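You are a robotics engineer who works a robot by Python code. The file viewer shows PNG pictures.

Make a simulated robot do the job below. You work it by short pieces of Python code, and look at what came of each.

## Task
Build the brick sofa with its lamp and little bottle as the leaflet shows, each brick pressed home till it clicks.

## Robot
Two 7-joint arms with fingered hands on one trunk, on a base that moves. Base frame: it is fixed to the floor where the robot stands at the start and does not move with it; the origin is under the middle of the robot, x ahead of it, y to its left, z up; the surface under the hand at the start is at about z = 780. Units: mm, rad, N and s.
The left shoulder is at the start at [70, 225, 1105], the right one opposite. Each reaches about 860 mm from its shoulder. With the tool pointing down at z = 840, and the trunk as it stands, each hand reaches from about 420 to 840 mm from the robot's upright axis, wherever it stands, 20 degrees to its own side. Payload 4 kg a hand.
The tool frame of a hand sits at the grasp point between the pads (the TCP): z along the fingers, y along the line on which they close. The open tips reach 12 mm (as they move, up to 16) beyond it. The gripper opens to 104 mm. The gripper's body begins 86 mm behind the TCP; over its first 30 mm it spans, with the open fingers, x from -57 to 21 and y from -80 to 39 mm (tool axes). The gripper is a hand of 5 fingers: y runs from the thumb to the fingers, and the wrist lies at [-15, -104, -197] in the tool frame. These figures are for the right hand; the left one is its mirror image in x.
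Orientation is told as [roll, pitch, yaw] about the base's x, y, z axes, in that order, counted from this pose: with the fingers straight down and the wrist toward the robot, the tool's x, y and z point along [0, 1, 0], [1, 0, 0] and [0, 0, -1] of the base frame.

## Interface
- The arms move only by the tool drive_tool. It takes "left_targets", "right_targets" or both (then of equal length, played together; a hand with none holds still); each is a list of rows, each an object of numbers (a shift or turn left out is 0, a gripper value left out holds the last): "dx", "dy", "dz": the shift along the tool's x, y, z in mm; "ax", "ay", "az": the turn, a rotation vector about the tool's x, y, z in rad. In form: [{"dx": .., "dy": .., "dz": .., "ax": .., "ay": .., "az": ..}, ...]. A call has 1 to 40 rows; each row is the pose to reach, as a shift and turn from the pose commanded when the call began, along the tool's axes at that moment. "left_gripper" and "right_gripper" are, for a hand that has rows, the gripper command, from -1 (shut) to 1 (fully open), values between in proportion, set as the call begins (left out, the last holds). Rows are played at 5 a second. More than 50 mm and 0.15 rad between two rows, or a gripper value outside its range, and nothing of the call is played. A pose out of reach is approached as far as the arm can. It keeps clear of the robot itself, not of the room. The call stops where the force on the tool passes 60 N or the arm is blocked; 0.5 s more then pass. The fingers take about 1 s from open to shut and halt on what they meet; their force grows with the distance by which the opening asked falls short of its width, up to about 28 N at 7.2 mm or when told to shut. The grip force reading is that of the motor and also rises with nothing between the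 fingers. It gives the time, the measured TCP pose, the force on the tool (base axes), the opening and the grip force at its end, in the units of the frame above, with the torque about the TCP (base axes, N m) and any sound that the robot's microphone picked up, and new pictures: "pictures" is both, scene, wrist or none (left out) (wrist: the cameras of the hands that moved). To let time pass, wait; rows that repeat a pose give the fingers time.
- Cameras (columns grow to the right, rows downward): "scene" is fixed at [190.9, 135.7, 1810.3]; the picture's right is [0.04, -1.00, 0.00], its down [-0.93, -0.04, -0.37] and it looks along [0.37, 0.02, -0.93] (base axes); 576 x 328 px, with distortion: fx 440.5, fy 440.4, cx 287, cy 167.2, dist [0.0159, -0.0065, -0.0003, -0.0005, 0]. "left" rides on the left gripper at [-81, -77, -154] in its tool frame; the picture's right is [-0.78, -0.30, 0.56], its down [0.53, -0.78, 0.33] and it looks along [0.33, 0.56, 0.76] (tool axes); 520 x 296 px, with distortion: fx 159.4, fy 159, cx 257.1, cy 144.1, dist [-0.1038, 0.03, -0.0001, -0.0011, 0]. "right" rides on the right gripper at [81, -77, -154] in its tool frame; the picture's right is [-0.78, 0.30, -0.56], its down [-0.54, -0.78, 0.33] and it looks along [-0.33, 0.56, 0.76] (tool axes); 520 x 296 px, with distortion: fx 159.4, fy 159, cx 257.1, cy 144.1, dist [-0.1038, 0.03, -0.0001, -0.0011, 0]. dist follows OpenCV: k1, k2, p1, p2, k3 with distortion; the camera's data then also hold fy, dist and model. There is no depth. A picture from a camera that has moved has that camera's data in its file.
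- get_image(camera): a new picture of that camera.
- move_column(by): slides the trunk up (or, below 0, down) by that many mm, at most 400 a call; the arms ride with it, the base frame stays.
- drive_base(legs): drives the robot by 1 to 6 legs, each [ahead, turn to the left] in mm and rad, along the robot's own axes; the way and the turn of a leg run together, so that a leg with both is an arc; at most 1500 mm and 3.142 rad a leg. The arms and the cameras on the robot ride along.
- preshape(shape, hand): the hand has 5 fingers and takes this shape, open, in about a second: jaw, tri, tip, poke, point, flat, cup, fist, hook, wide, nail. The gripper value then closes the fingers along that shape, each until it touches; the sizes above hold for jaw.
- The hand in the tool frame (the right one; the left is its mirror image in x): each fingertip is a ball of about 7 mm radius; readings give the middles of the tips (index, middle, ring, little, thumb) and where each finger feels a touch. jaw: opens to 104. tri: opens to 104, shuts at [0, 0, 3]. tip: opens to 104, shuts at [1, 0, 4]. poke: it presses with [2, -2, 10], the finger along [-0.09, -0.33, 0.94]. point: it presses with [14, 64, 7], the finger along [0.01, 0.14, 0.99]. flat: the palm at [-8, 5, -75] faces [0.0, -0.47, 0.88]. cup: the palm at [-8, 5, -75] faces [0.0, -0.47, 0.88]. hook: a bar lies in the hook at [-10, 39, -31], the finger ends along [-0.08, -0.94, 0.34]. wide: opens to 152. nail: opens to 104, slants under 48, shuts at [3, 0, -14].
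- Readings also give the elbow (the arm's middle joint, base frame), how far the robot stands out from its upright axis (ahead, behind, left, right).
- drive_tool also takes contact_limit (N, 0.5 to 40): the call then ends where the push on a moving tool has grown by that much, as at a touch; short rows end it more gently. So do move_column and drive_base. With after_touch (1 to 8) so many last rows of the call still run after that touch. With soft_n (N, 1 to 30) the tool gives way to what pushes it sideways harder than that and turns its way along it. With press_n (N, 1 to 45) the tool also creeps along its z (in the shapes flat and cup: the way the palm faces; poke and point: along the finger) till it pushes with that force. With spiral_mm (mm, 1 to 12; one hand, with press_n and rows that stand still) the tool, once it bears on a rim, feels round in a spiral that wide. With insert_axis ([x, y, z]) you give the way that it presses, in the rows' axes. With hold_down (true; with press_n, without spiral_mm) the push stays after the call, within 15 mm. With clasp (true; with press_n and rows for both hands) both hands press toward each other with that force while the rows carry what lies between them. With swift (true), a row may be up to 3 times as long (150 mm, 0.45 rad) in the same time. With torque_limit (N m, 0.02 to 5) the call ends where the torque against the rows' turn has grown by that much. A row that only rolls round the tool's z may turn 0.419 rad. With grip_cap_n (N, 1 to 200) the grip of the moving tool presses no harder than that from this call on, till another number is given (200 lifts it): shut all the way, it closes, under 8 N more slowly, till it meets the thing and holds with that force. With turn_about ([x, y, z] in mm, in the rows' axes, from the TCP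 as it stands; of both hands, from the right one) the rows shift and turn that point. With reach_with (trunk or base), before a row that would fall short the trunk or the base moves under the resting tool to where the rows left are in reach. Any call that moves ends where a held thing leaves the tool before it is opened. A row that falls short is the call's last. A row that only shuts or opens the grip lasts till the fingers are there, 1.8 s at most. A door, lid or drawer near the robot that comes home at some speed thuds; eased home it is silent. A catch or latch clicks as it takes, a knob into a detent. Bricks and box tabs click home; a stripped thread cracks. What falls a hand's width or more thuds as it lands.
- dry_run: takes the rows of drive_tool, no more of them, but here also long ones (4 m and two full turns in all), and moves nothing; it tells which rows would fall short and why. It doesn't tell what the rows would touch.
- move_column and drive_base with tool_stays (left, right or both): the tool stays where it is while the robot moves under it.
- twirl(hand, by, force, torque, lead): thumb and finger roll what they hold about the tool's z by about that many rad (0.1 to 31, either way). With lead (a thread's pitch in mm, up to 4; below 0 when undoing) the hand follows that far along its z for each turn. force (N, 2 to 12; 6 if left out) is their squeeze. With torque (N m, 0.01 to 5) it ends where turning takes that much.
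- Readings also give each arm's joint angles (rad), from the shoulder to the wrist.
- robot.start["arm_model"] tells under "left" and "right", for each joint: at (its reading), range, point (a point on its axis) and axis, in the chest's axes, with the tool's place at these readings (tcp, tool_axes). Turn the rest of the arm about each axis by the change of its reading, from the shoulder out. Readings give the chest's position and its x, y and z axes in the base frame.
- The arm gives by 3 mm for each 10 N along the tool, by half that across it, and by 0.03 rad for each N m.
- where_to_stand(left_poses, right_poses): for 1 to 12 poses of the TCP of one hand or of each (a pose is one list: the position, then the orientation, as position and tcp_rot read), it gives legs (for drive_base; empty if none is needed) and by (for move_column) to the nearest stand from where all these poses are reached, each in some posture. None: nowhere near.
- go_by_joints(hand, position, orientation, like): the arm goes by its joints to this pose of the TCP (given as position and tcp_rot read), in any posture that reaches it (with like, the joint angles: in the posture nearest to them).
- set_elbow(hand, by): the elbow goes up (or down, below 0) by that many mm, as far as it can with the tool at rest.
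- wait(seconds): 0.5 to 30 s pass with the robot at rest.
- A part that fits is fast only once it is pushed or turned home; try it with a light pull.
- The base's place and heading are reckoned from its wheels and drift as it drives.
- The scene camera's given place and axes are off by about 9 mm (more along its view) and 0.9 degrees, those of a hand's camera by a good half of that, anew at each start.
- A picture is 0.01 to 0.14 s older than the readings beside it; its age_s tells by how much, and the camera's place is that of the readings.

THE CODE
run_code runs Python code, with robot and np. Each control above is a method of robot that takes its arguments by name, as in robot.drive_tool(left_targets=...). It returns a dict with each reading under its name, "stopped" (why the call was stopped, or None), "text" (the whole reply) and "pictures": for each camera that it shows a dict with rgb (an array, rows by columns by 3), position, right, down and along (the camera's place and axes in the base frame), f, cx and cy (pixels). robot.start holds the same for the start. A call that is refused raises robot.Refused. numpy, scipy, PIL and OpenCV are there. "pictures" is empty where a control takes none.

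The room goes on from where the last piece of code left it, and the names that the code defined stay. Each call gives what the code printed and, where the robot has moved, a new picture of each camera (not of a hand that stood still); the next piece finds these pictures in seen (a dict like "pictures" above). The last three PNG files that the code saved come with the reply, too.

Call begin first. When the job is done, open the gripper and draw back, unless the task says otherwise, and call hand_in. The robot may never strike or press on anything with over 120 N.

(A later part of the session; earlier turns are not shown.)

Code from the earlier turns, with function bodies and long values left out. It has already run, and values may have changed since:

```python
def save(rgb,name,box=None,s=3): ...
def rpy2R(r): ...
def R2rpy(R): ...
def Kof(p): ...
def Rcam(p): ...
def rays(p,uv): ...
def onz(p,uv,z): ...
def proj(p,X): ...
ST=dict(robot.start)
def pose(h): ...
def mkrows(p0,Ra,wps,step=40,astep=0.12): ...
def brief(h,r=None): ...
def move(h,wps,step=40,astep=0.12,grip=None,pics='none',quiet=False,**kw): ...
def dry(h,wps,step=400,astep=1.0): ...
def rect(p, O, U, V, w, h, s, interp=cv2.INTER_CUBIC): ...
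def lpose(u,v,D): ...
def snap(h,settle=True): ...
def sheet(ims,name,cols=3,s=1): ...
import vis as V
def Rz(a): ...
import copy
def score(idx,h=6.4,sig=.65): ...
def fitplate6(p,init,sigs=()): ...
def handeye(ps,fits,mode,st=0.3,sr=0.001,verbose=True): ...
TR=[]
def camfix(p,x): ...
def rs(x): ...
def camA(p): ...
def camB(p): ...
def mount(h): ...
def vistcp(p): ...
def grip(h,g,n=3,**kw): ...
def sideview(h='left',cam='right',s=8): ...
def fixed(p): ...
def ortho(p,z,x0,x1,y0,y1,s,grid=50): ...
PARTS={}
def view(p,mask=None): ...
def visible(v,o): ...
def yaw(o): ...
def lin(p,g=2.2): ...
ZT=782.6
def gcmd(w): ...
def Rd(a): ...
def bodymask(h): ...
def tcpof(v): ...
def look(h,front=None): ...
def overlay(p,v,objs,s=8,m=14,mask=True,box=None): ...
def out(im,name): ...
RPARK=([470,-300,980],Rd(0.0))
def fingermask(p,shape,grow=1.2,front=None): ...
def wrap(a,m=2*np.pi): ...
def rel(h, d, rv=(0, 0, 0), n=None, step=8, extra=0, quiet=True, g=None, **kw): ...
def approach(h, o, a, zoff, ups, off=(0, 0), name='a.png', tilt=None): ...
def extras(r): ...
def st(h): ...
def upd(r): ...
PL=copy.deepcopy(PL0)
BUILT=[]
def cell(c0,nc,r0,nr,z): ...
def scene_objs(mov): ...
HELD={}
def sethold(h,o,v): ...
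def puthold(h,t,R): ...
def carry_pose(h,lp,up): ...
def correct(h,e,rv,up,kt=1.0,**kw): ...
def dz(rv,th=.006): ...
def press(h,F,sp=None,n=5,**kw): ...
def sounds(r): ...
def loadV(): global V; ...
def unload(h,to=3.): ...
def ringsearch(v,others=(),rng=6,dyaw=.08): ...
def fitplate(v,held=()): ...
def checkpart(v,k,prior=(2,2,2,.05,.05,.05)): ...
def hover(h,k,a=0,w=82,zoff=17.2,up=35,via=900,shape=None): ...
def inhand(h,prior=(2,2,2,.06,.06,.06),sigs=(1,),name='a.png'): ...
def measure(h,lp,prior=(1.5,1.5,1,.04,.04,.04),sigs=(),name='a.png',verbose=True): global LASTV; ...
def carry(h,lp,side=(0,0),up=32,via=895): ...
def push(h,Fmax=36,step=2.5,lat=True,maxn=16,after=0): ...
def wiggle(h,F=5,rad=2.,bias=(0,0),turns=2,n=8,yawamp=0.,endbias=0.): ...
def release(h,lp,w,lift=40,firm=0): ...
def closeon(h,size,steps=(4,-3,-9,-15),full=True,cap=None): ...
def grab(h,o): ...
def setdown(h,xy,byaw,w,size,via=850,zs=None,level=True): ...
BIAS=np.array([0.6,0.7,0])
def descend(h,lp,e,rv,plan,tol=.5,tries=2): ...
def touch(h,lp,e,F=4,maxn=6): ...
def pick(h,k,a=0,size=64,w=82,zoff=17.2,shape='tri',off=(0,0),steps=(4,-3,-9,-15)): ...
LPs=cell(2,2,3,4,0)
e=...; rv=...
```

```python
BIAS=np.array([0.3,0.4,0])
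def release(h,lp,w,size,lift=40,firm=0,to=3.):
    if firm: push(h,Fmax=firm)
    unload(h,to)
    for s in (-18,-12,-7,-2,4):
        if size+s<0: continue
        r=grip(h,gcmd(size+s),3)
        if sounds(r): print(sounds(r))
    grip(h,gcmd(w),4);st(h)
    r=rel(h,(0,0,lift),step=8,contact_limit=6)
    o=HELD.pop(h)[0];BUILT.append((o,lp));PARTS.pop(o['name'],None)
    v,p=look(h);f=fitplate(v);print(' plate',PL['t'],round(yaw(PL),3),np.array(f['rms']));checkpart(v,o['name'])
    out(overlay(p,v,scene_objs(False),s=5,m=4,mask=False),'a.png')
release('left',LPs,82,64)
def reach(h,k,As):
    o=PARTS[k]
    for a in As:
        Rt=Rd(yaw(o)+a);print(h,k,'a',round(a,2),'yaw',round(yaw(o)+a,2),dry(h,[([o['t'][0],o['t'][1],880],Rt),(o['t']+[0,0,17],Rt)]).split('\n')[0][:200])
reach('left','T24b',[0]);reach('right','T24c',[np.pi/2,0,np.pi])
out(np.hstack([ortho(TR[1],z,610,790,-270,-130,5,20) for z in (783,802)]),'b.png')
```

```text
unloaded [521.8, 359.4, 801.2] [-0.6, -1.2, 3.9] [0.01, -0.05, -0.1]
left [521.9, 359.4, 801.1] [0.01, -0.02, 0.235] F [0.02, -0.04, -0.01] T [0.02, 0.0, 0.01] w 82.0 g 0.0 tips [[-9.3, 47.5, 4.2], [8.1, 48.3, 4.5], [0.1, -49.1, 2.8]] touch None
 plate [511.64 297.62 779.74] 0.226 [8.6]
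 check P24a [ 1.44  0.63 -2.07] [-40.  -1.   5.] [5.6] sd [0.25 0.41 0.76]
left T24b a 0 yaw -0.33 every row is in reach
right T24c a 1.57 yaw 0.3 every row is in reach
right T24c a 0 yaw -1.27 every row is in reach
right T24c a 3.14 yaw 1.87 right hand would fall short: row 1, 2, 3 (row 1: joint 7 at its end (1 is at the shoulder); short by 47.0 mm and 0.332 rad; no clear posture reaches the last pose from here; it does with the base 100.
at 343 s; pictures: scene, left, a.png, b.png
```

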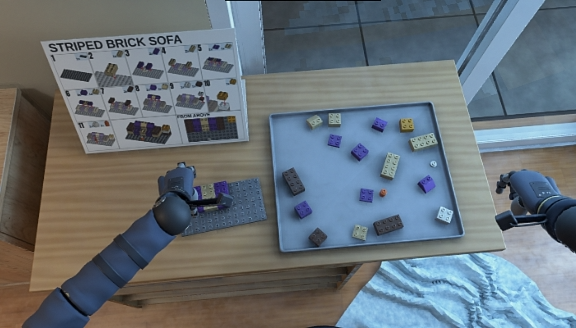

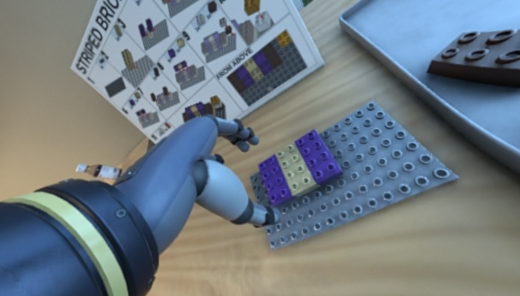

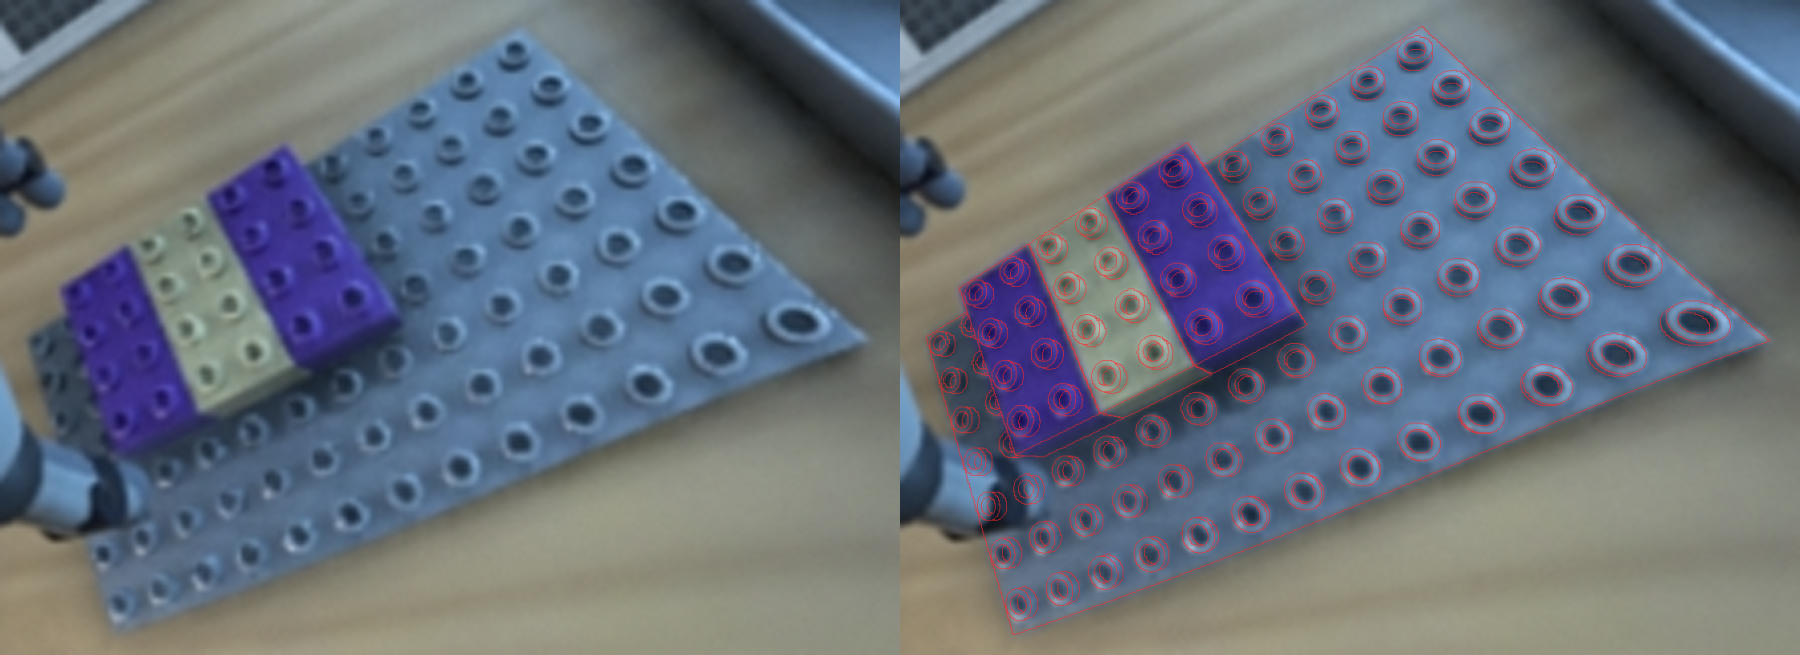

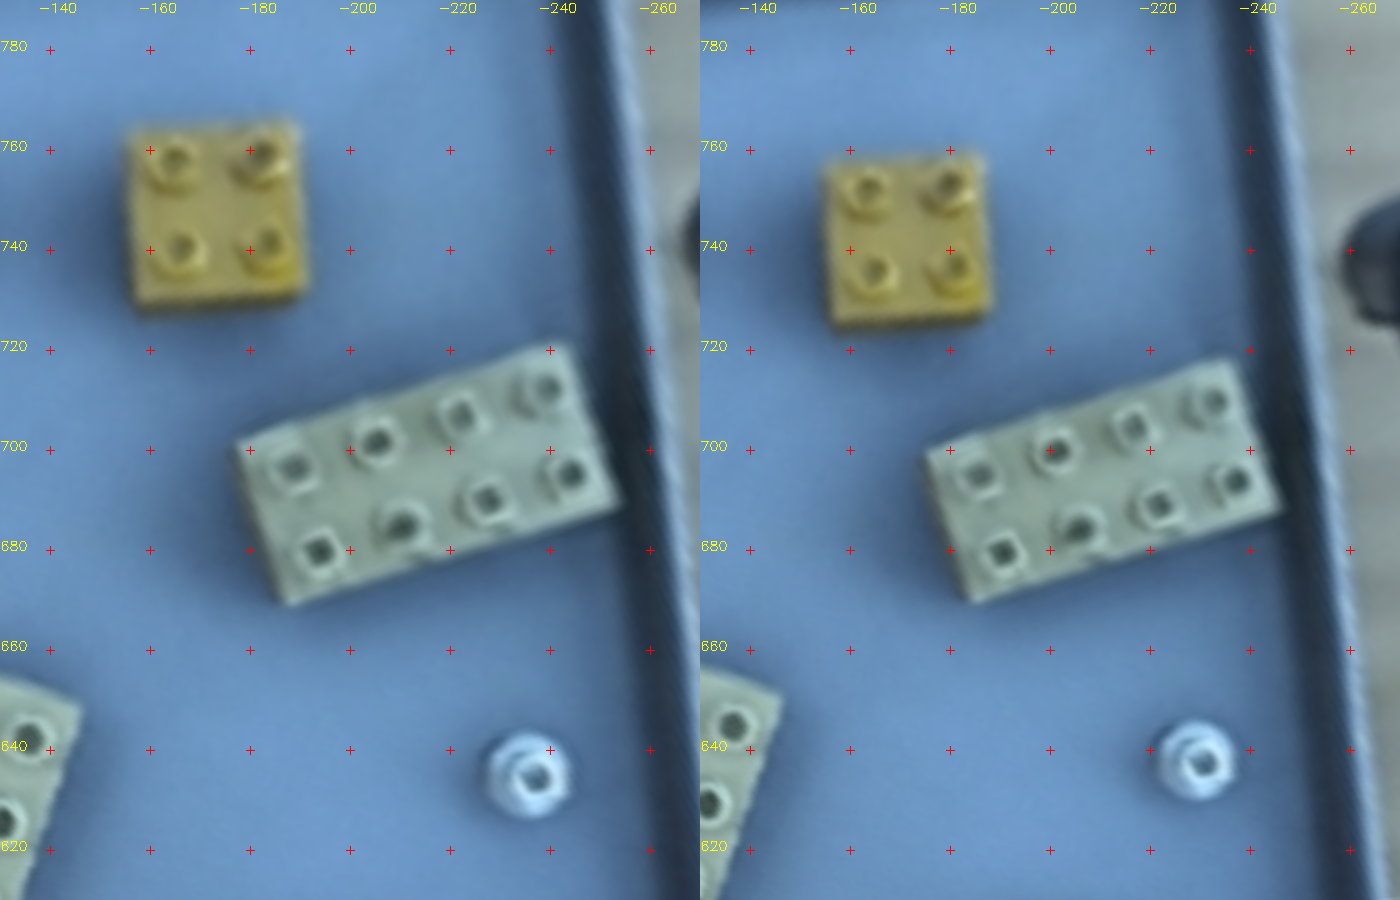

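```python
def seat(h,lp,e,bias,Fmax=31,tol=1.0,rad=1.5,F=5):
    e,rv=touch(h,lp,e)
    r=wiggle(h,F,rad,bias,endbias=.3,turns=2);hd=r.get('heard')
    e,rv=measure(h,lp,prior=(2,2,1.5,.05,.05,.05))
    if np.abs((e-BIAS)[:2]).max()<tol and not hd:
        hd=push(h,Fmax=Fmax);e,rv=measure(h,lp,prior=(2,2,2.5,.05,.05,.05))
    st(h);return hd,e,rv
o=pick('left','T24b')
LPs=cell(8,2,3,4,0)
e,rv=carry('left',LPs,(0,-3))
e,rv=descend('left',LPs,e,rv,[(0,-2.5,26),(0,-2,13),(0,-.2,7)])
hd,e,rv=seat('left',LPs,e,(0,1))
```

```text
left p=[ 625.8 -118.7  836.3] rot=[-0.002, 0.002, -0.327] F=[-0.1, -0.3, -0.7] w=82.0 g=0.1 stop=None
 part [ 626.73 -122.48  782.6 ] -0.33 [11.4] move [  0.83  -3.44 -22.81] [ 8.84 -1.96 -1.7 ]
 part [ 627.13 -122.68  782.6 ] -0.332 [10.8] move [  0.26   0.17 -12.47] [-2.19  2.86 -4.44]
 part [ 626.98 -123.06  782.6 ] -0.331 [11.7] move [-2.12  0.92  0.02] [-4.07  3.53  4.81]
left [626.0, -122.2, 799.6] [0.0, 0.002, -0.338] F [0.49, -0.12, 1.93] T [-0.01, -0.06, 0.02] w 43.0 g 27.9 tips [[-9.7, 31.0, 4.3], [8.9, 31.9, 3.4], [-0.3, -34.1, 3.0]] touch None
 inhand [-0.79  0.72 17.42] world tilt [-346.   25.    2.] [10.8]
left [626.8, -122.8, 824.2] [0.002, 0.003, -0.338] F [0.25, -0.31, -0.18] T [0.0, 0.02, -0.03] w 42.3 g 28.0 tips [[-9.7, 31.0, 4.3], [8.9, 31.9, 3.4], [-0.3, -34.1, 3.0]] touch [[-9.3, 30.9, 4.3], [8.1, 30.8, 7.2], None, None, [0.1, -33.0, 2.8]]
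 pl [513.6 296.9 779.5] 0.224 [7.  9.6] inh [-1.   0.9 17. ] ERR [-2.57 -2.03 30.31] rot [-2. -5.  1.] F [-0.1 -0.2 -0.1]
 pl [513.8 298.1 779.4] 0.224 [ 8.3 11. ] inh [-0.9  0.9 16.9] ERR [-1.3  -2.29 26.83] rot [-1. -7.  0.] F [-0.1 -0.2 -0.4]
 pl [513.4 298.5 779.8] 0.225 [7.7 9.9] inh [-1.   0.5 16.8] ERR [-0.05 -1.38 13.98] rot [1. 5. 3.] F [ 0.1  0.  -0.3]
 pl [513.3 298.3 779.2] 0.226 [ 8.8 10.6] inh [-1.1  0.3 16.8] ERR [-0.9  -0.26  7.22] rot [ 0. 10.  5.] F [-0.1 -0.2 -0.1]
 pl [513.2 297.1 778.9] 0.225 [ 8.7 10.4] inh [-1.   0.3 16.9] ERR [ 0.25 -0.37  5.79] rot [ 2. 14.  5.] F [-0.2  0.1 -0.1]
 pl [513.5 297.1 778.9] 0.228 [7.5 9.4] inh [-1.   0.4 16.9] ERR [ 0.64 -0.53  5.62] rot [-2.  1.  3.] F [-0.   0.5  0. ]
 pl [514.  297.9 779.1] 0.227 [7.8 9.5] inh [-0.9  0.5 16.3] ERR [ 0.73 -0.79  3.69] rot [17.  2. -2.] F [-0.2 -0.8  5.5]
wiggle {} [543.6, 263.4, 806.9] [-0.005, -0.027, 0.238] [-0.4, -1.6, 4.5]
 pl [512.1 297.2 779.3] 0.228 [8.  9.6] inh [-0.6  0.4 16.9] ERR [ 0.36 -0.23  3.75] rot [10.  2.  2.] F [ 0.9 -0.6  4.1]
push z/F 806.6/8 805.9/13 805.7/16 805.4/20 803.8/23 803.2/25 803.4/28 803.1/31 802.1/33 heard: None F [0.47, 0.14, 33.31] T [-0.02, 0.2, 0.1]
 pl [514.1 297.9 779.5] 0.228 [8.7 9.9] inh [ 0.1 -0.1 12.8] ERR [ 0.31 -0.04  3.31] rot [22.  8.  3.] F [ 0.3  0.1 33.4]
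left [547.0, 264.1, 802.1] [-0.011, -0.047, 0.24] F [0.32, 0.1, 33.42] T [-0.03, 0.2, 0.08] w 42.8 g 28.3 tips [[-9.7, 31.0, 4.3], [9.5, 32.0, 3.8], [0.6, -34.3, 2.8]] touch [[-9.1, 30.0, 4.3], [8.8, 29.8, 7.3], None, None, [2.2, -33.4, 3.7]]
at 389 s; pictures: scene, right, left, a.png
```

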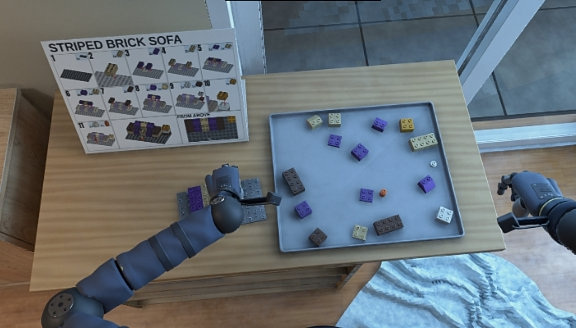

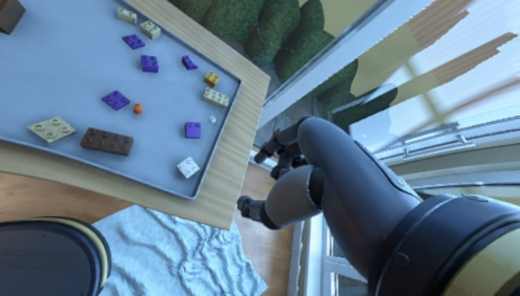

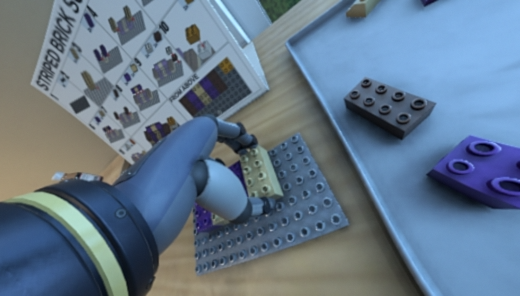

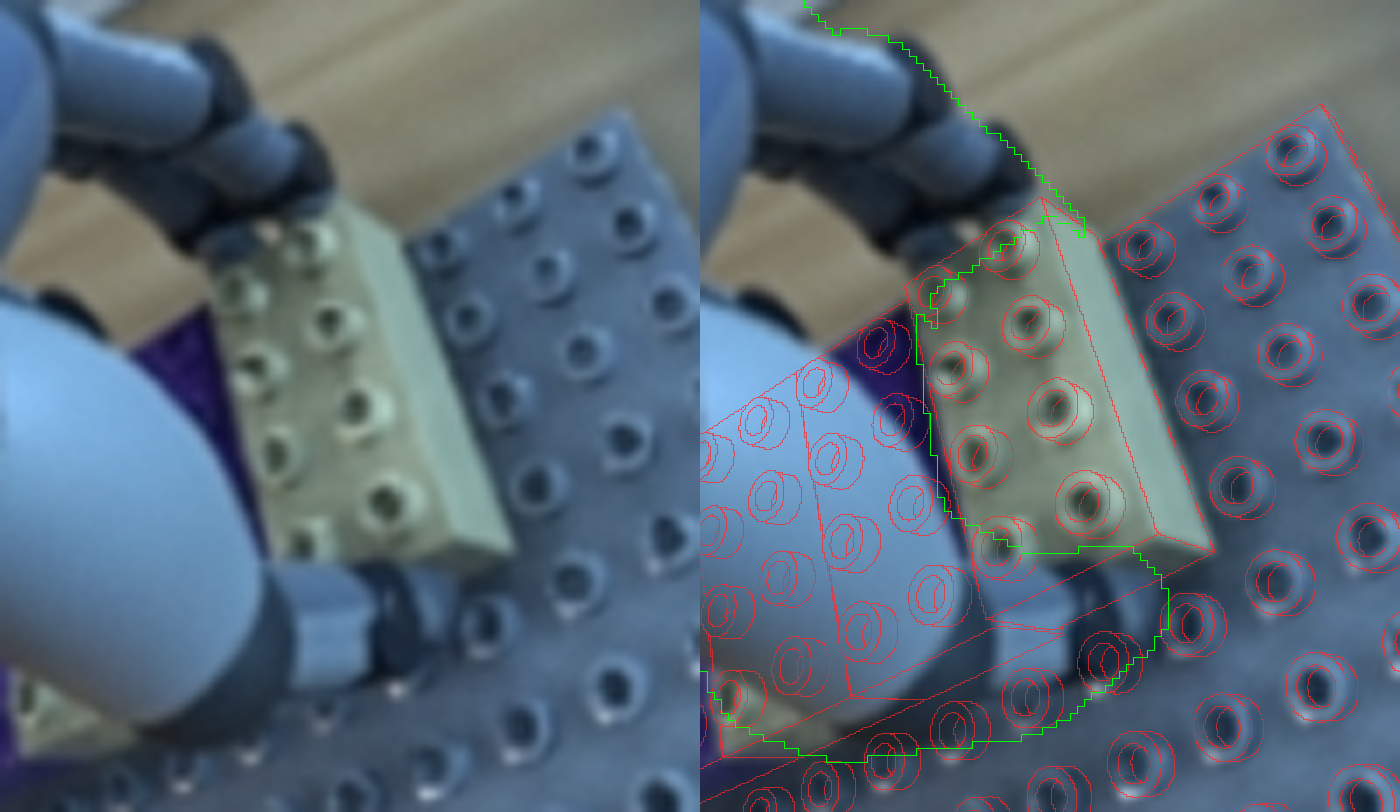

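```python
unload('left',1.5)
e,rv=measure('left',LPs,prior=(2,2,2.5,.05,.05,.05))
for i in range(4):
    r=rel('left',PL['R']@[-.3*(e-BIAS)[0],1.2,0.2*(ST['left_mean force'][2]-2)],n=2,extra=1)
    e,rv=measure('left',LPs,prior=(2,2,1.5,.05,.05,.05))
    if e[1]>.35: break
```

```text
unloaded [543.5, 264.2, 804.0] [0.9, 0.2, 2.6] [-0.05, -0.06, 0.01]
 pl [511.3 297.9 779.4] 0.222 [ 8.2 10.2] inh [-0.   0.6 14.5] ERR [0.77 0.62 3.23] rot [ 25.   2. -10.] F [ 1.2 -0.7  2.8]
 pl [509.8 299.4 778.5] 0.224 [ 8.4 10.6] inh [-0.6 -0.1 14. ] ERR [0.58 0.97 3.39] rot [18. 16. -1.] F [0.2 0.1 0.9]
at 395 s; pictures: scene, right, left, a.png
```

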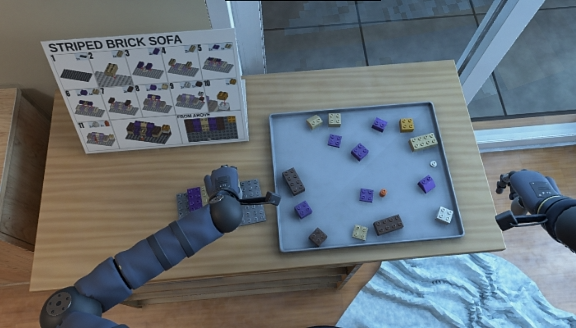

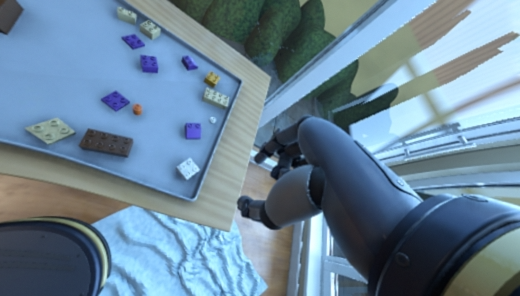

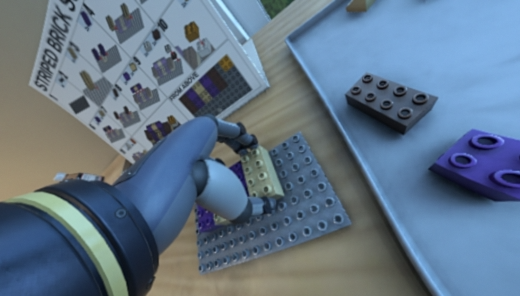

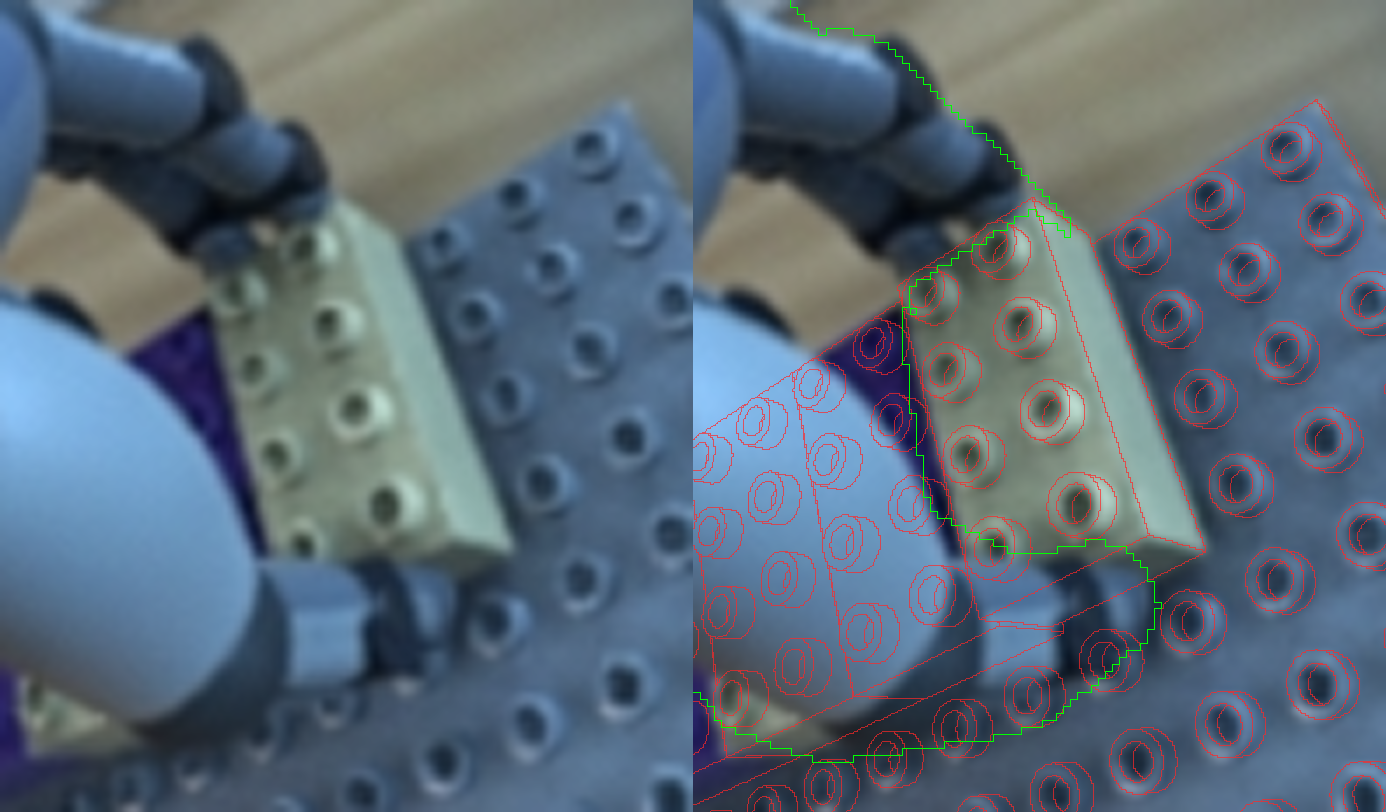

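```python
hd=push('left',Fmax=30);e,rv=measure('left',LPs,prior=(2,2,2.5,.05,.05,.05));st('left')
```

```text
push z/F 802.2/3 801.9/7 803.1/12 803.0/15 802.8/19 802.6/22 802.4/26 802.1/31 heard: None F [-1.94, 1.41, 31.26] T [-0.02, 0.52, 0.02]
 pl [510.2 298.6 779.8] 0.225 [8.3 9.8] inh [-0.2 -0.6 12.2] ERR [0.21 0.86 3.19] rot [33. 21.  5.] F [-1.9  1.2 30.7]
left [542.8, 266.6, 802.1] [-0.002, -0.04, 0.238] F [-1.91, 1.25, 30.7] T [-0.04, 0.49, 0.0] w 42.7 g 28.1 tips [[-9.7, 31.0, 4.3], [9.9, 30.4, 4.4], [1.3, -33.2, 3.1]] touch [[-9.2, 29.7, 4.7], [8.9, 29.7, 7.1], None, None, [1.2, -33.7, 4.9]]
at 401 s; pictures: scene, right, a.png
```

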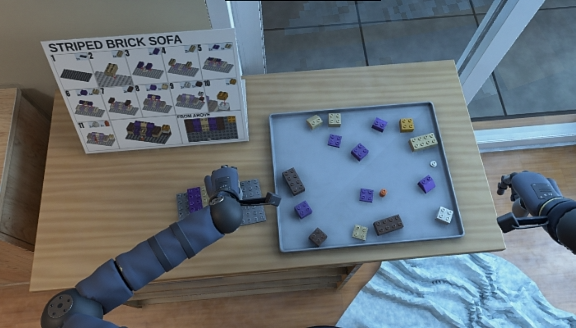

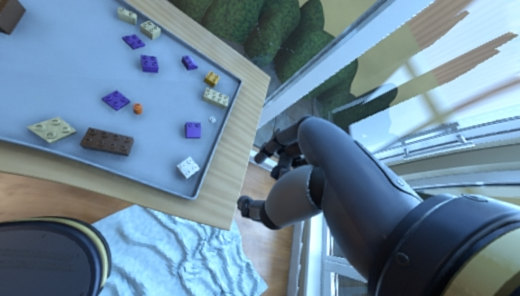

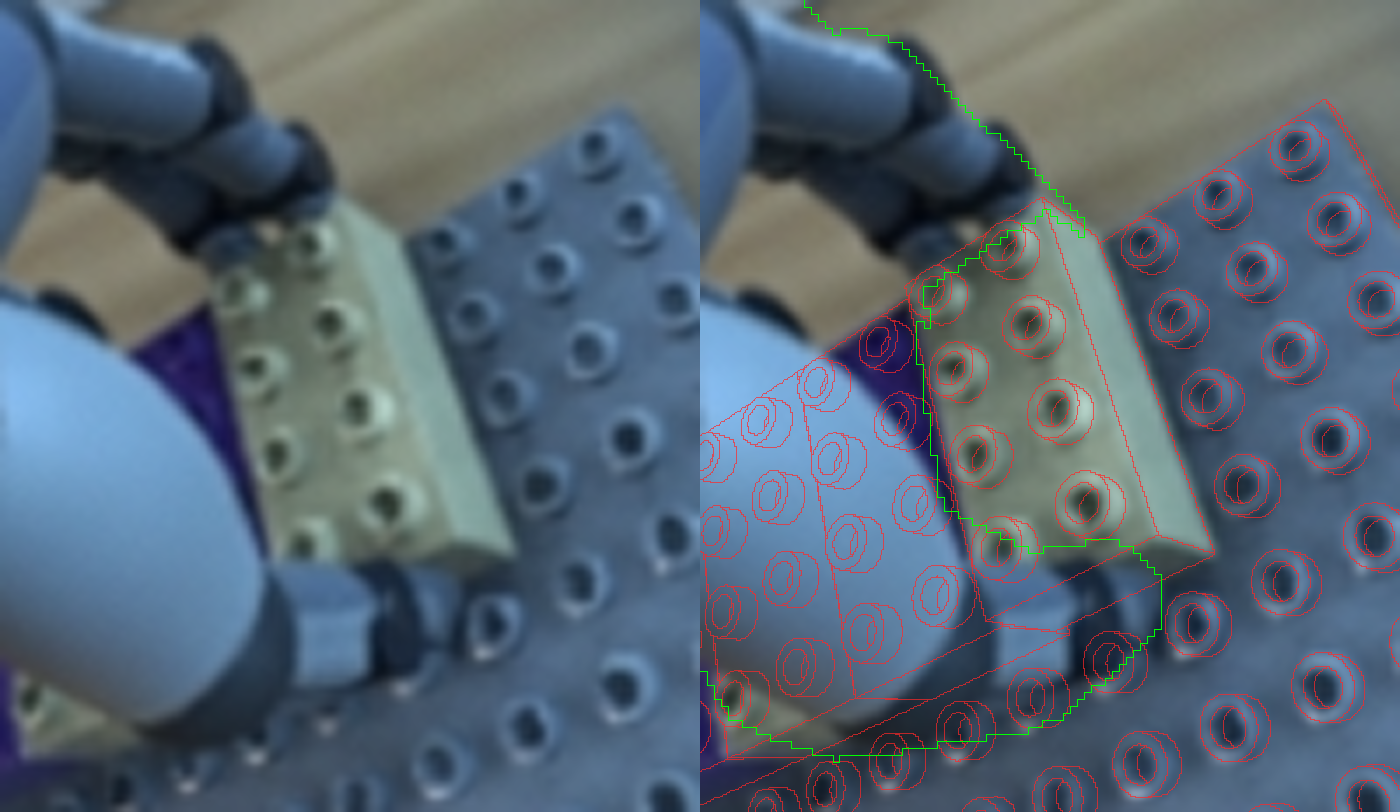

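```python
release('left',LPs,82,64,to=1.5)
r=upd(robot.preshape(shape='poke',hand='left'));print(ST['left_fingertips'],ST['left_position'])
r=move('left',[(PL['t']+PL['R']@(LPs+[0,0,19.2+10+22]),Rd(yaw(PL)))],step=10)
v,p=look('left');f=fitplate(v);checkpart(v,'T24b',(2,2,5,.05,.05,.05));out(overlay(p,v,scene_objs(False),s=5,m=24,mask=False),'b.png')
```

```text
unloaded [540.4, 268.8, 801.5] [1.6, -0.2, 1.6] [-0.01, 0.02, -0.03]
left [540.1, 268.8, 802.9] [0.001, -0.032, 0.239] F [-0.08, 0.05, -0.05] T [0.02, -0.02, 0.0] w 82.7 g 0.1 tips [[-9.0, 47.8, 4.1], [7.6, 48.3, 3.8], [-0.2, -48.9, 3.1]] touch [None, None, None, None, [5.8, -54.0, 10.2]]
 plate [507.63 299.01 779.4 ] 0.23 [8.8]
 check T24b [1.03 1.53 1.14] [39.  8. -4.] [9.3] sd [0.15 0.24 0.46]
[[-2.5, 2.0, 4.4], [9.2, -2.4, -42.9], [25.3, -7.1, -51.4], [37.8, -9.4, -56.1], [-14.1, 2.3, -36.3]] [540.3, 267.8, 840.5]
left p=[541.1 265.  838.6] rot=[0.001, 0.003, 0.228] F=[0.9, -0.2, 0.3] w=0.2 g=0.1 stop=None
 check T24b [1.43 1.74 1.25] [41. -9. -9.] [8.7] sd [0.16 0.26 0.5 ]
at 416 s; pictures: scene, right, left, a.png, b.png
```

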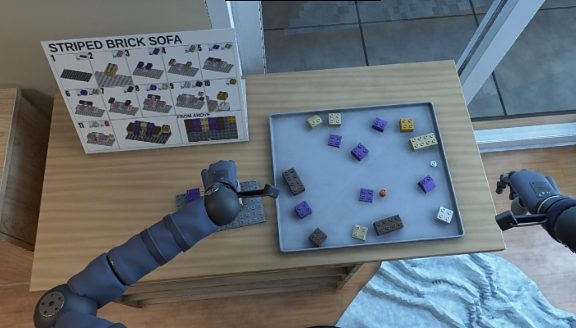

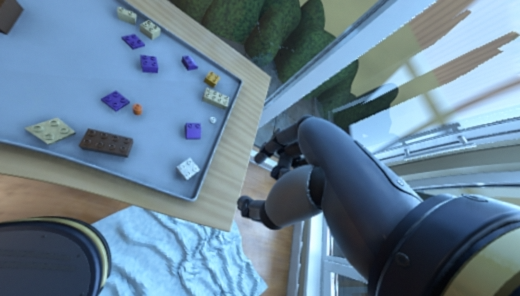

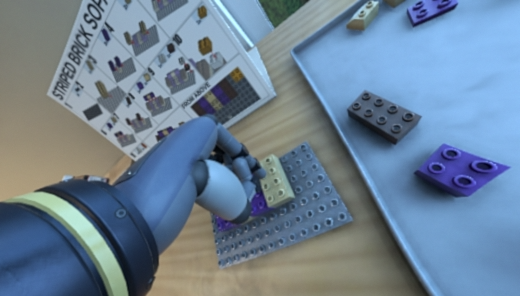

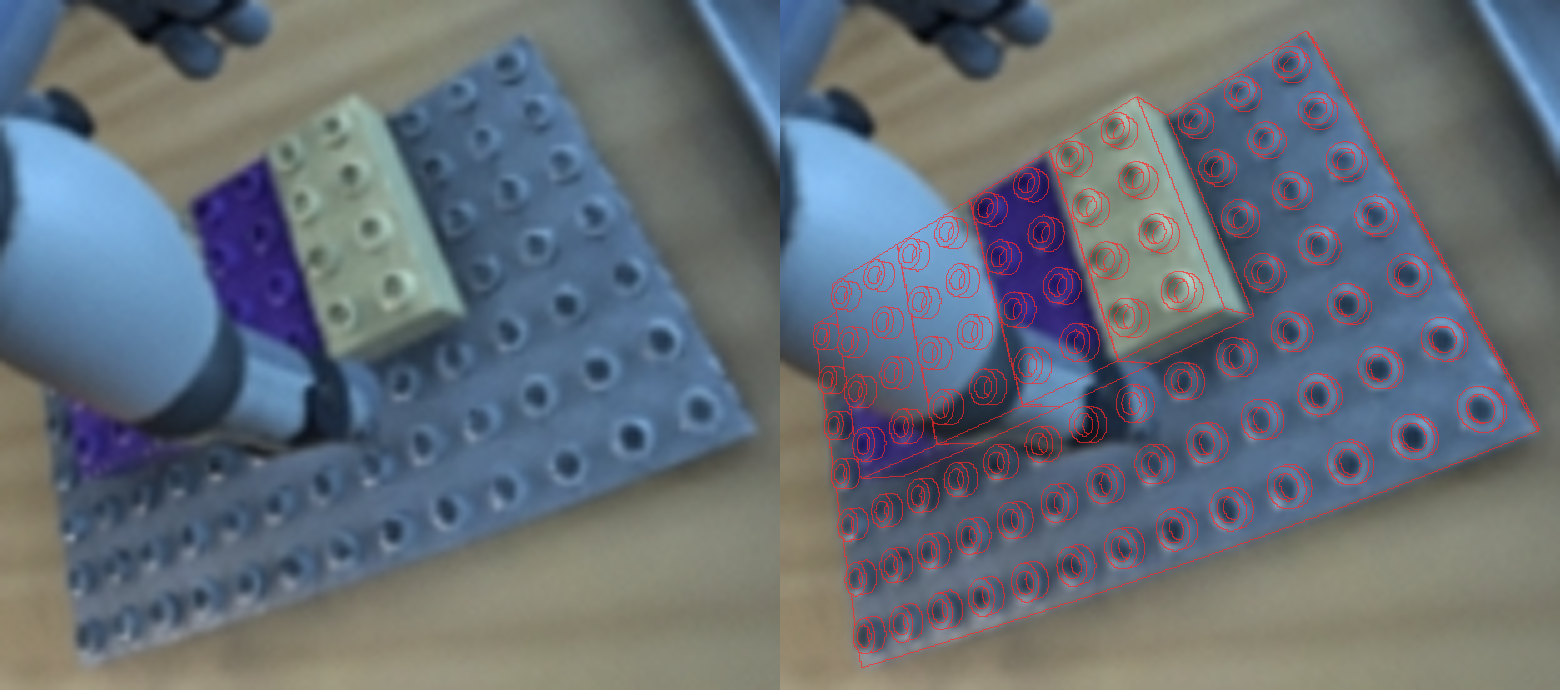

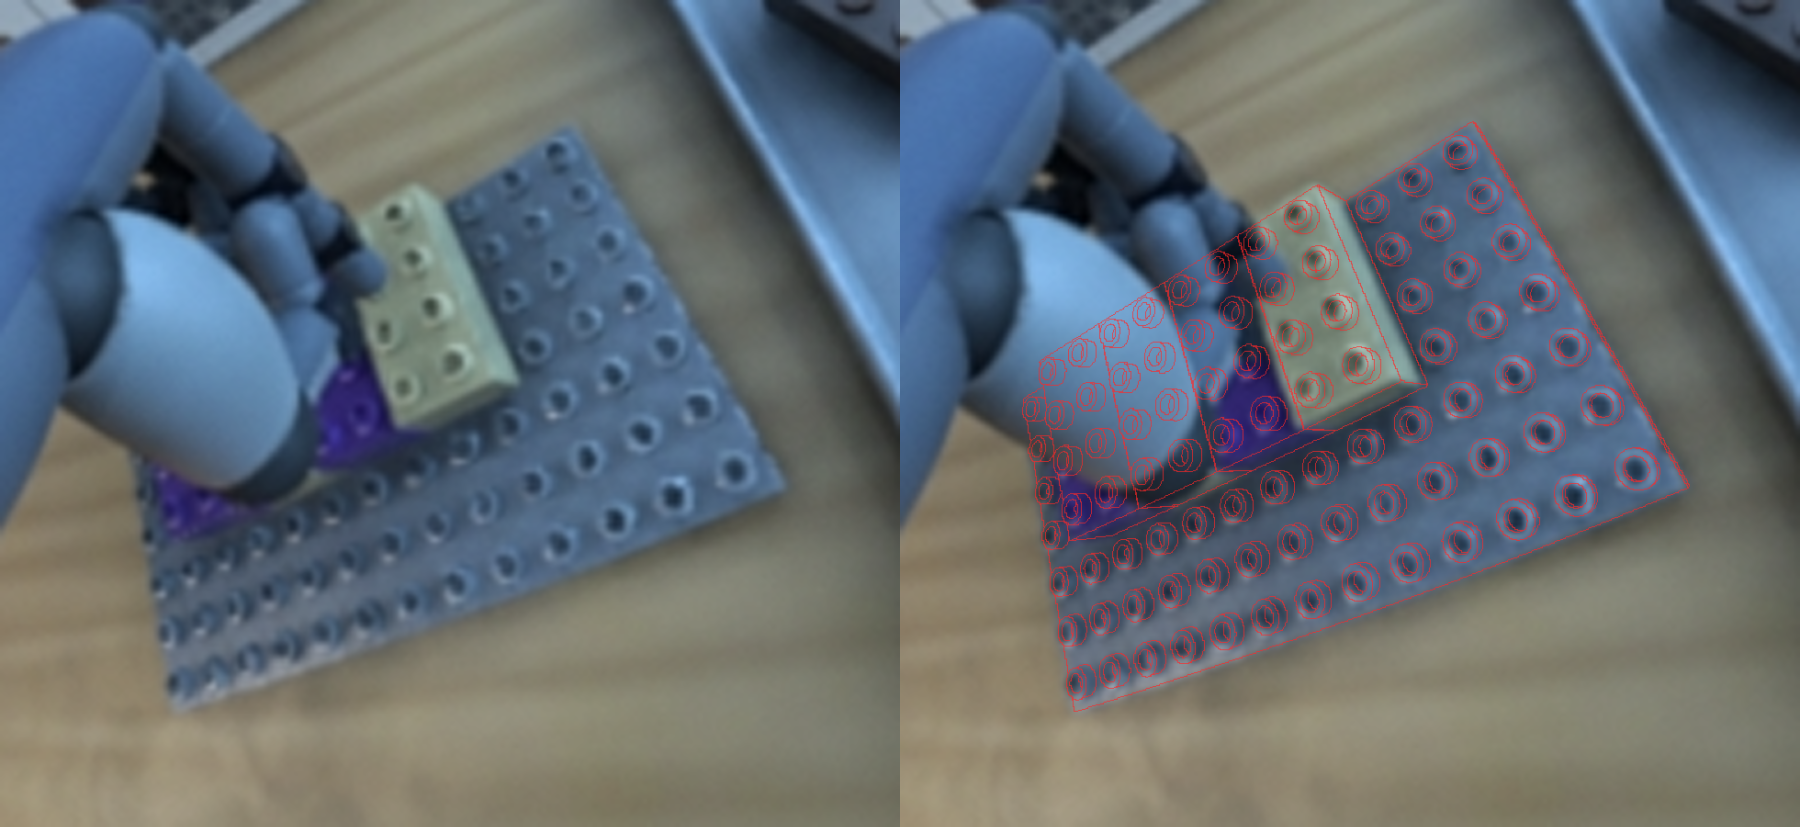

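```python
def poke(h,lp,htop,off=(0,0),Fmax=36,a=0.,after=0):
    # fingertip on top of the part at lp (+off), pushes till a click
    for up in (12,):
        v,p=look(h);fitplate(v);t,R=tcpof(v);tip=np.array(ST[h+'_fingertips'][0])
        tg=PL['t']+PL['R']@(lp+np.r_[off,htop+7+up]);rel(h,tg-(t+R@tip),step=8,contact_limit=4)
    v,p=look(h);fitplate(v);t,R=tcpof(v);d=PL['R'].T@(tg-(t+R@tip));print(' tip off',d)
    r=rel(h,PL['R']@np.r_[d[:2]*.7,d[2]-up-1],step=1.5,contact_limit=2.5);st(h)
    return push(h,Fmax=Fmax,after=after,maxn=22)
hd=poke('left',LPs,19.2,off=(0,1),Fmax=38);st('left')
```

```text
tip off [-0.37  0.35 -0.  ]
left p=[539.  267.8 819. ] rot=[0.001, 0.001, 0.228] F=[0.6, -0.2, -0.5] w=0.2 g=0.1 stop=stopped in row 8 (left hand): the force on the tool changed by as much as was asked; the commanded pose now lies on the row's line, as far along as the tool got
left [539.0, 267.8, 819.0] [0.001, 0.001, 0.228] F None T [-0.03, 0.01, 0.01] w 0.2 g 0.1 tips [[-2.0, -0.2, 2.7], [-6.3, -3.3, -40.8]] touch [[-4.9, 4.6, 10.7], None, None, None, None]
push z/F 818.9/4 817.7/6 819.1/8 817.3/13 816.7/16 816.6/20 816.5/24 816.1/28 816.6/32 815.0/35* heard: click F [-1.81, 1.91, 35.17] T [-0.11, -0.16, -0.04]
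left [538.2, 268.3, 815.0] [-0.011, -0.03, 0.23] F [-1.81, 1.91, 35.17] T [-0.11, -0.16, -0.04] w 0.2 g 0.1 tips [[-1.7, -0.1, 3.0], [-6.3, -3.3, -40.8]] touch [[-5.5, 3.2, 9.9], None, None, None, None]
at 429 s; pictures: scene, right, left
```

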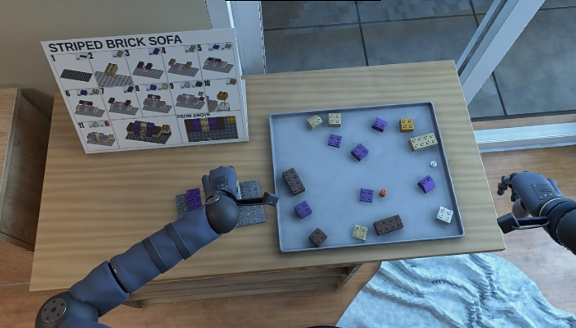

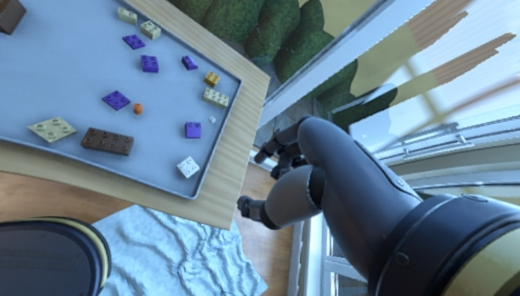

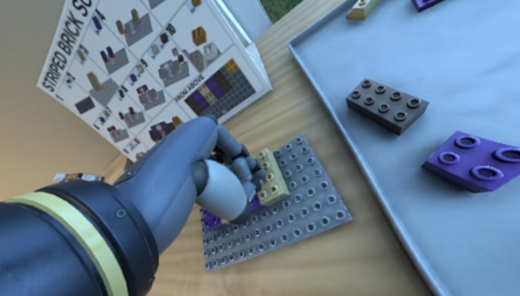

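```python
def liftoff(h,k=None,lift=30):
    unload(h,2);rel(h,(0,0,lift),step=8);v,p=look(h);f=fitplate(v);print(' plate',PL['t'],round(yaw(PL),3))
    if k: checkpart(v,k)
    out(overlay(p,v,scene_objs(False),s=5,m=4,mask=False),'b.png')
liftoff('left','T24b')
LPARK=([480,400,900],Rd(.2))
r=move('left',[(pose('left')[0]+[0,0,40],Rd(.2)),LPARK],step=30)
o=hover('right','T24c',np.pi/2,w=44,shape='tip',up=30)
d=approach('right',o,np.pi/2,15,[14,0,None]);st('right')
```

```text
unloaded [536.7, 267.1, 817.2] [-0.9, -0.8, 3.1] [0.01, -0.02, -0.05]
 plate [509.28 299.64 778.82] 0.233
 check T24b [ 0.87  1.08 -0.1 ] [ 24. -20.   1.] [7.7] sd [0.17 0.26 0.52]
left p=[477.1 402.4 898. ] rot=[0.0, -0.002, 0.195] F=[-0.2, -0.3, -0.1] w=0.2 g=0.1 stop=None
right p=[ 693.4 -212.9  828.8] rot=[-0.004, 0.009, 0.301] F=[-0.6, -0.7, 0.1] w=42.4 g=0.0 stop=None
 part [ 693.85 -210.94  782.6 ] -1.27 [10.9] move [  0.69   1.28 -17.57] [ 3.69 -5.14  0.63]
 part [ 694.01 -211.88  782.6 ] -1.281 [9.7] move [  1.31  -0.47 -13.91] [  4.28   6.53 -10.76]
 part [ 693.79 -211.71  782.6 ] -1.272 [10.] move [ 0.16 -0.19 -1.01] [-3.91 -4.33  6.9 ]
right [693.9, -210.9, 797.9] [0.005, 0.003, 0.292] F [0.23, 0.19, 0.24] T [-0.04, 0.04, -0.01] w 42.4 g 0.0 tips [[-0.7, 29.1, 4.3], [0.4, -28.6, 3.3]] touch None
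at 443 s; pictures: scene, right, left, b.png, a.png
```

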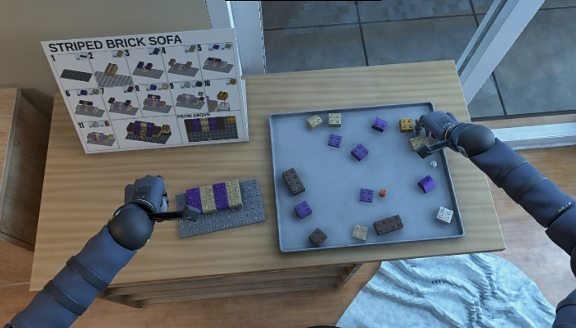

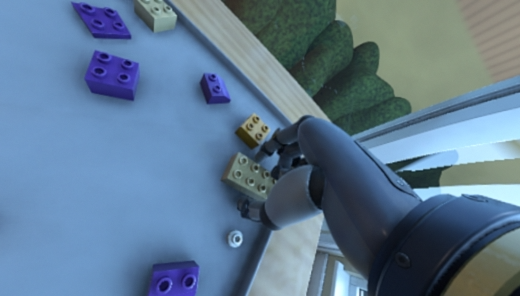

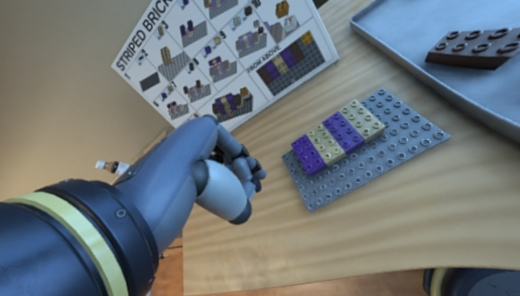

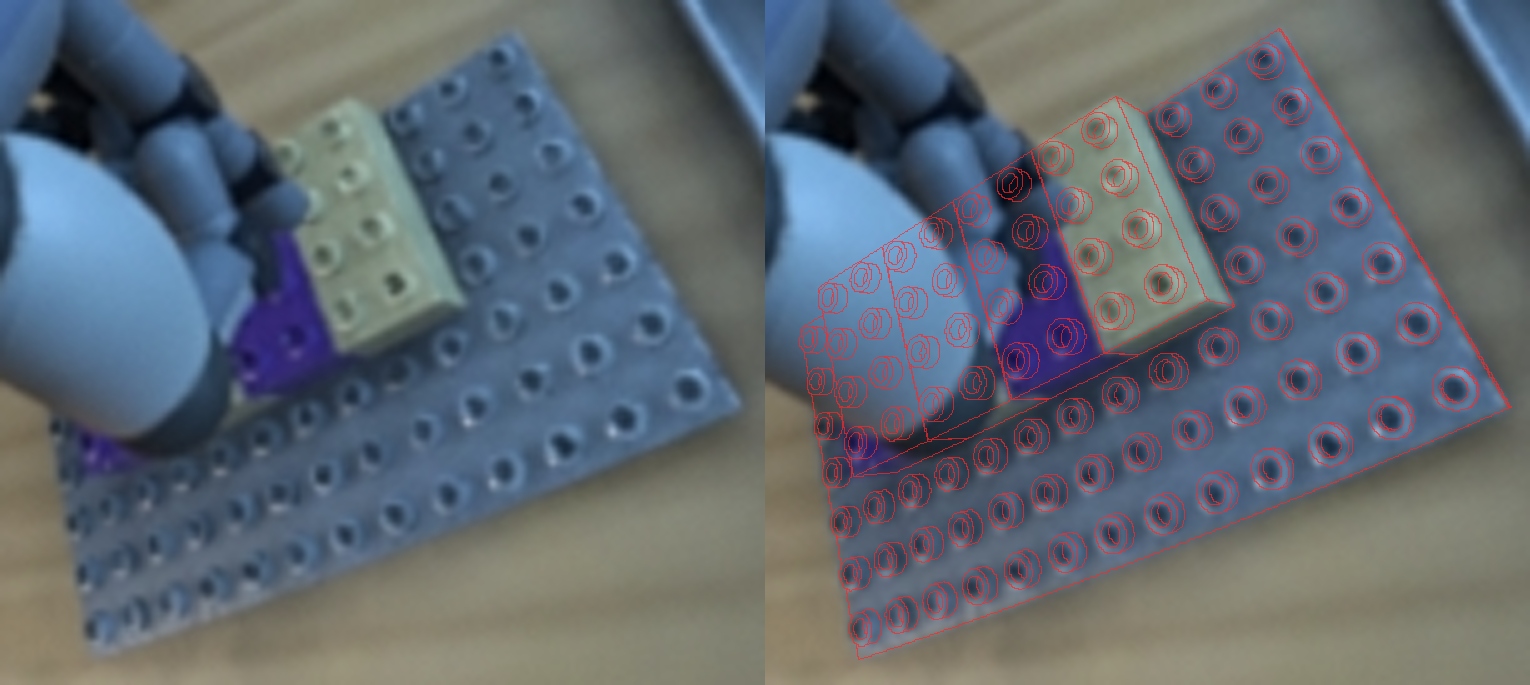

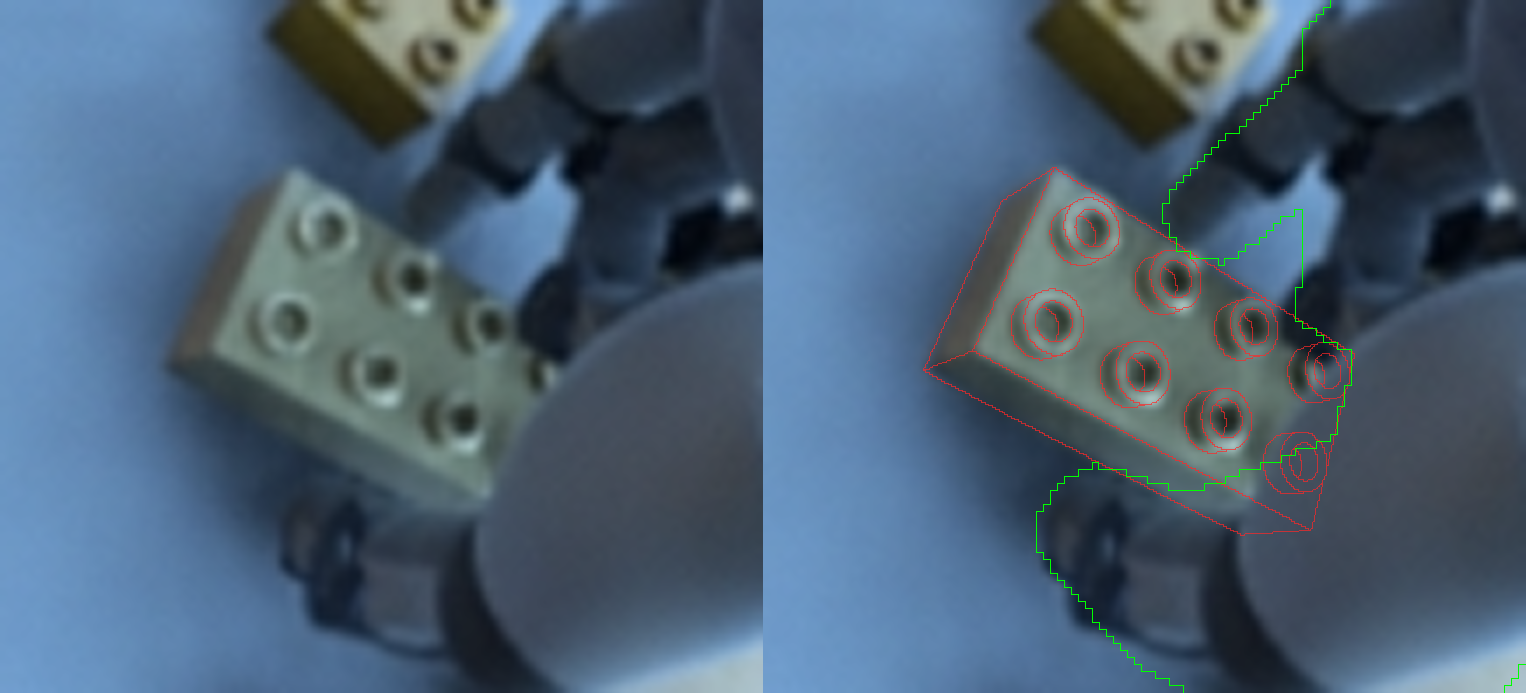

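```python
closeon('right',32,steps=(4,-3,-9,-15,-21),full=False);grab('right',o)
r=rel('right',(0,0,30),step=5,contact_limit=5);inhand('right');st('right')
setdown('right',(590,20),-0.7,48,32)
r=move('right',[(pose('right')[0]+[0,0,70],Rd(.8)),RPARK],step=35,astep=.1)
def heights(v,names=None):
    res=[]
    for i,ref in enumerate(scene_objs(False)):
        if i==0 or (names and ref['name'] not in names): continue
        objs=scene_objs(False);o=copy.deepcopy(ref);o['mov']=True;objs=objs[:i]+[o]+objs[i+1:]
        try:
            f=V.fit([v],objs,[0,0,3,0,0,0],iters=8,ss=3,sig=.85,margin=2);res.append('%s %.2f(%.2f)'%(ref['name'],(o['t']-ref['t'])[2],f['sd'][2]))
        except Exception as ex: res.append(ref['name']+' hidden')
    print(' heights',', '.join(res))
r=move('left',[([560,400,850],Rd(.2))],step=20)
v,p=look('left');fitplate(v);heights(v);out(overlay(p,v,scene_objs(False),s=4,m=4,mask=False),'b.png')
```

```text
right [694.8, -210.3, 797.5] [0.005, 0.003, 0.292] F [0.33, -0.26, 0.15] T [-0.01, -0.03, 0.0] w 23.8 g 28.1 tips [[0.8, 19.6, 4.4], [-0.6, -18.4, 2.7]] touch [[0.6, 17.2, 4.0], None, None, None, [-0.4, -14.8, 3.4]]
 inhand [-1.25  1.5  15.08] world tilt [-1268.   -28.    -8.] [8.9]
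right [693.8, -212.0, 826.2] [0.005, 0.003, 0.292] F [-0.07, -0.15, 0.22] T [0.03, 0.01, -0.02] w 23.3 g 27.6 tips [[0.4, 19.6, 4.3], [-0.6, -20.0, 3.5]] touch [[0.4, 17.2, 3.4], None, None, None, [-0.7, -15.6, 2.7]]
 inhand [-1.31  0.97 14.12] world tilt [-707.  -20.    5.] [8.9]
right p=[590.3  21.6 799.4] rot=[0.029, -0.008, 0.862] F=[1.0, -0.4, -0.9] w=22.1 g=27.6 stop=stopped in row 9 (right hand): the force on the tool changed by as much as was asked; the commanded pose now lies on the row's line, as far along as the tool got
right [590.3, 21.6, 799.4] [0.029, -0.008, 0.862] F None T [0.01, -0.01, -0.01] w 22.1 g 27.6 tips [[-0.1, 17.7, 2.7], [0.0, -17.8, 2.6]] touch [[0.3, 13.6, 3.0], None, None, None, [-0.1, -17.3, 1.8]]
 set T24c [589.68  19.44 782.6 ] -0.711 [9.3]
right p=[ 466.7 -302.   982.9] rot=[0.005, -0.002, 0.001] F=[-0.5, 0.0, -0.2] w=46.4 g=0.0 stop=None
left p=[560.  401.8 849.8] rot=[0.0, 0.001, 0.197] F=[0.1, -0.5, 0.9] w=0.2 g=0.1 stop=None
 heights T24a 0.75(0.23), P24b 0.70(0.26), P24a 0.01(0.20), T24b -0.22(0.08)
at 472 s; pictures: scene, right, left, a.png, b.png
```

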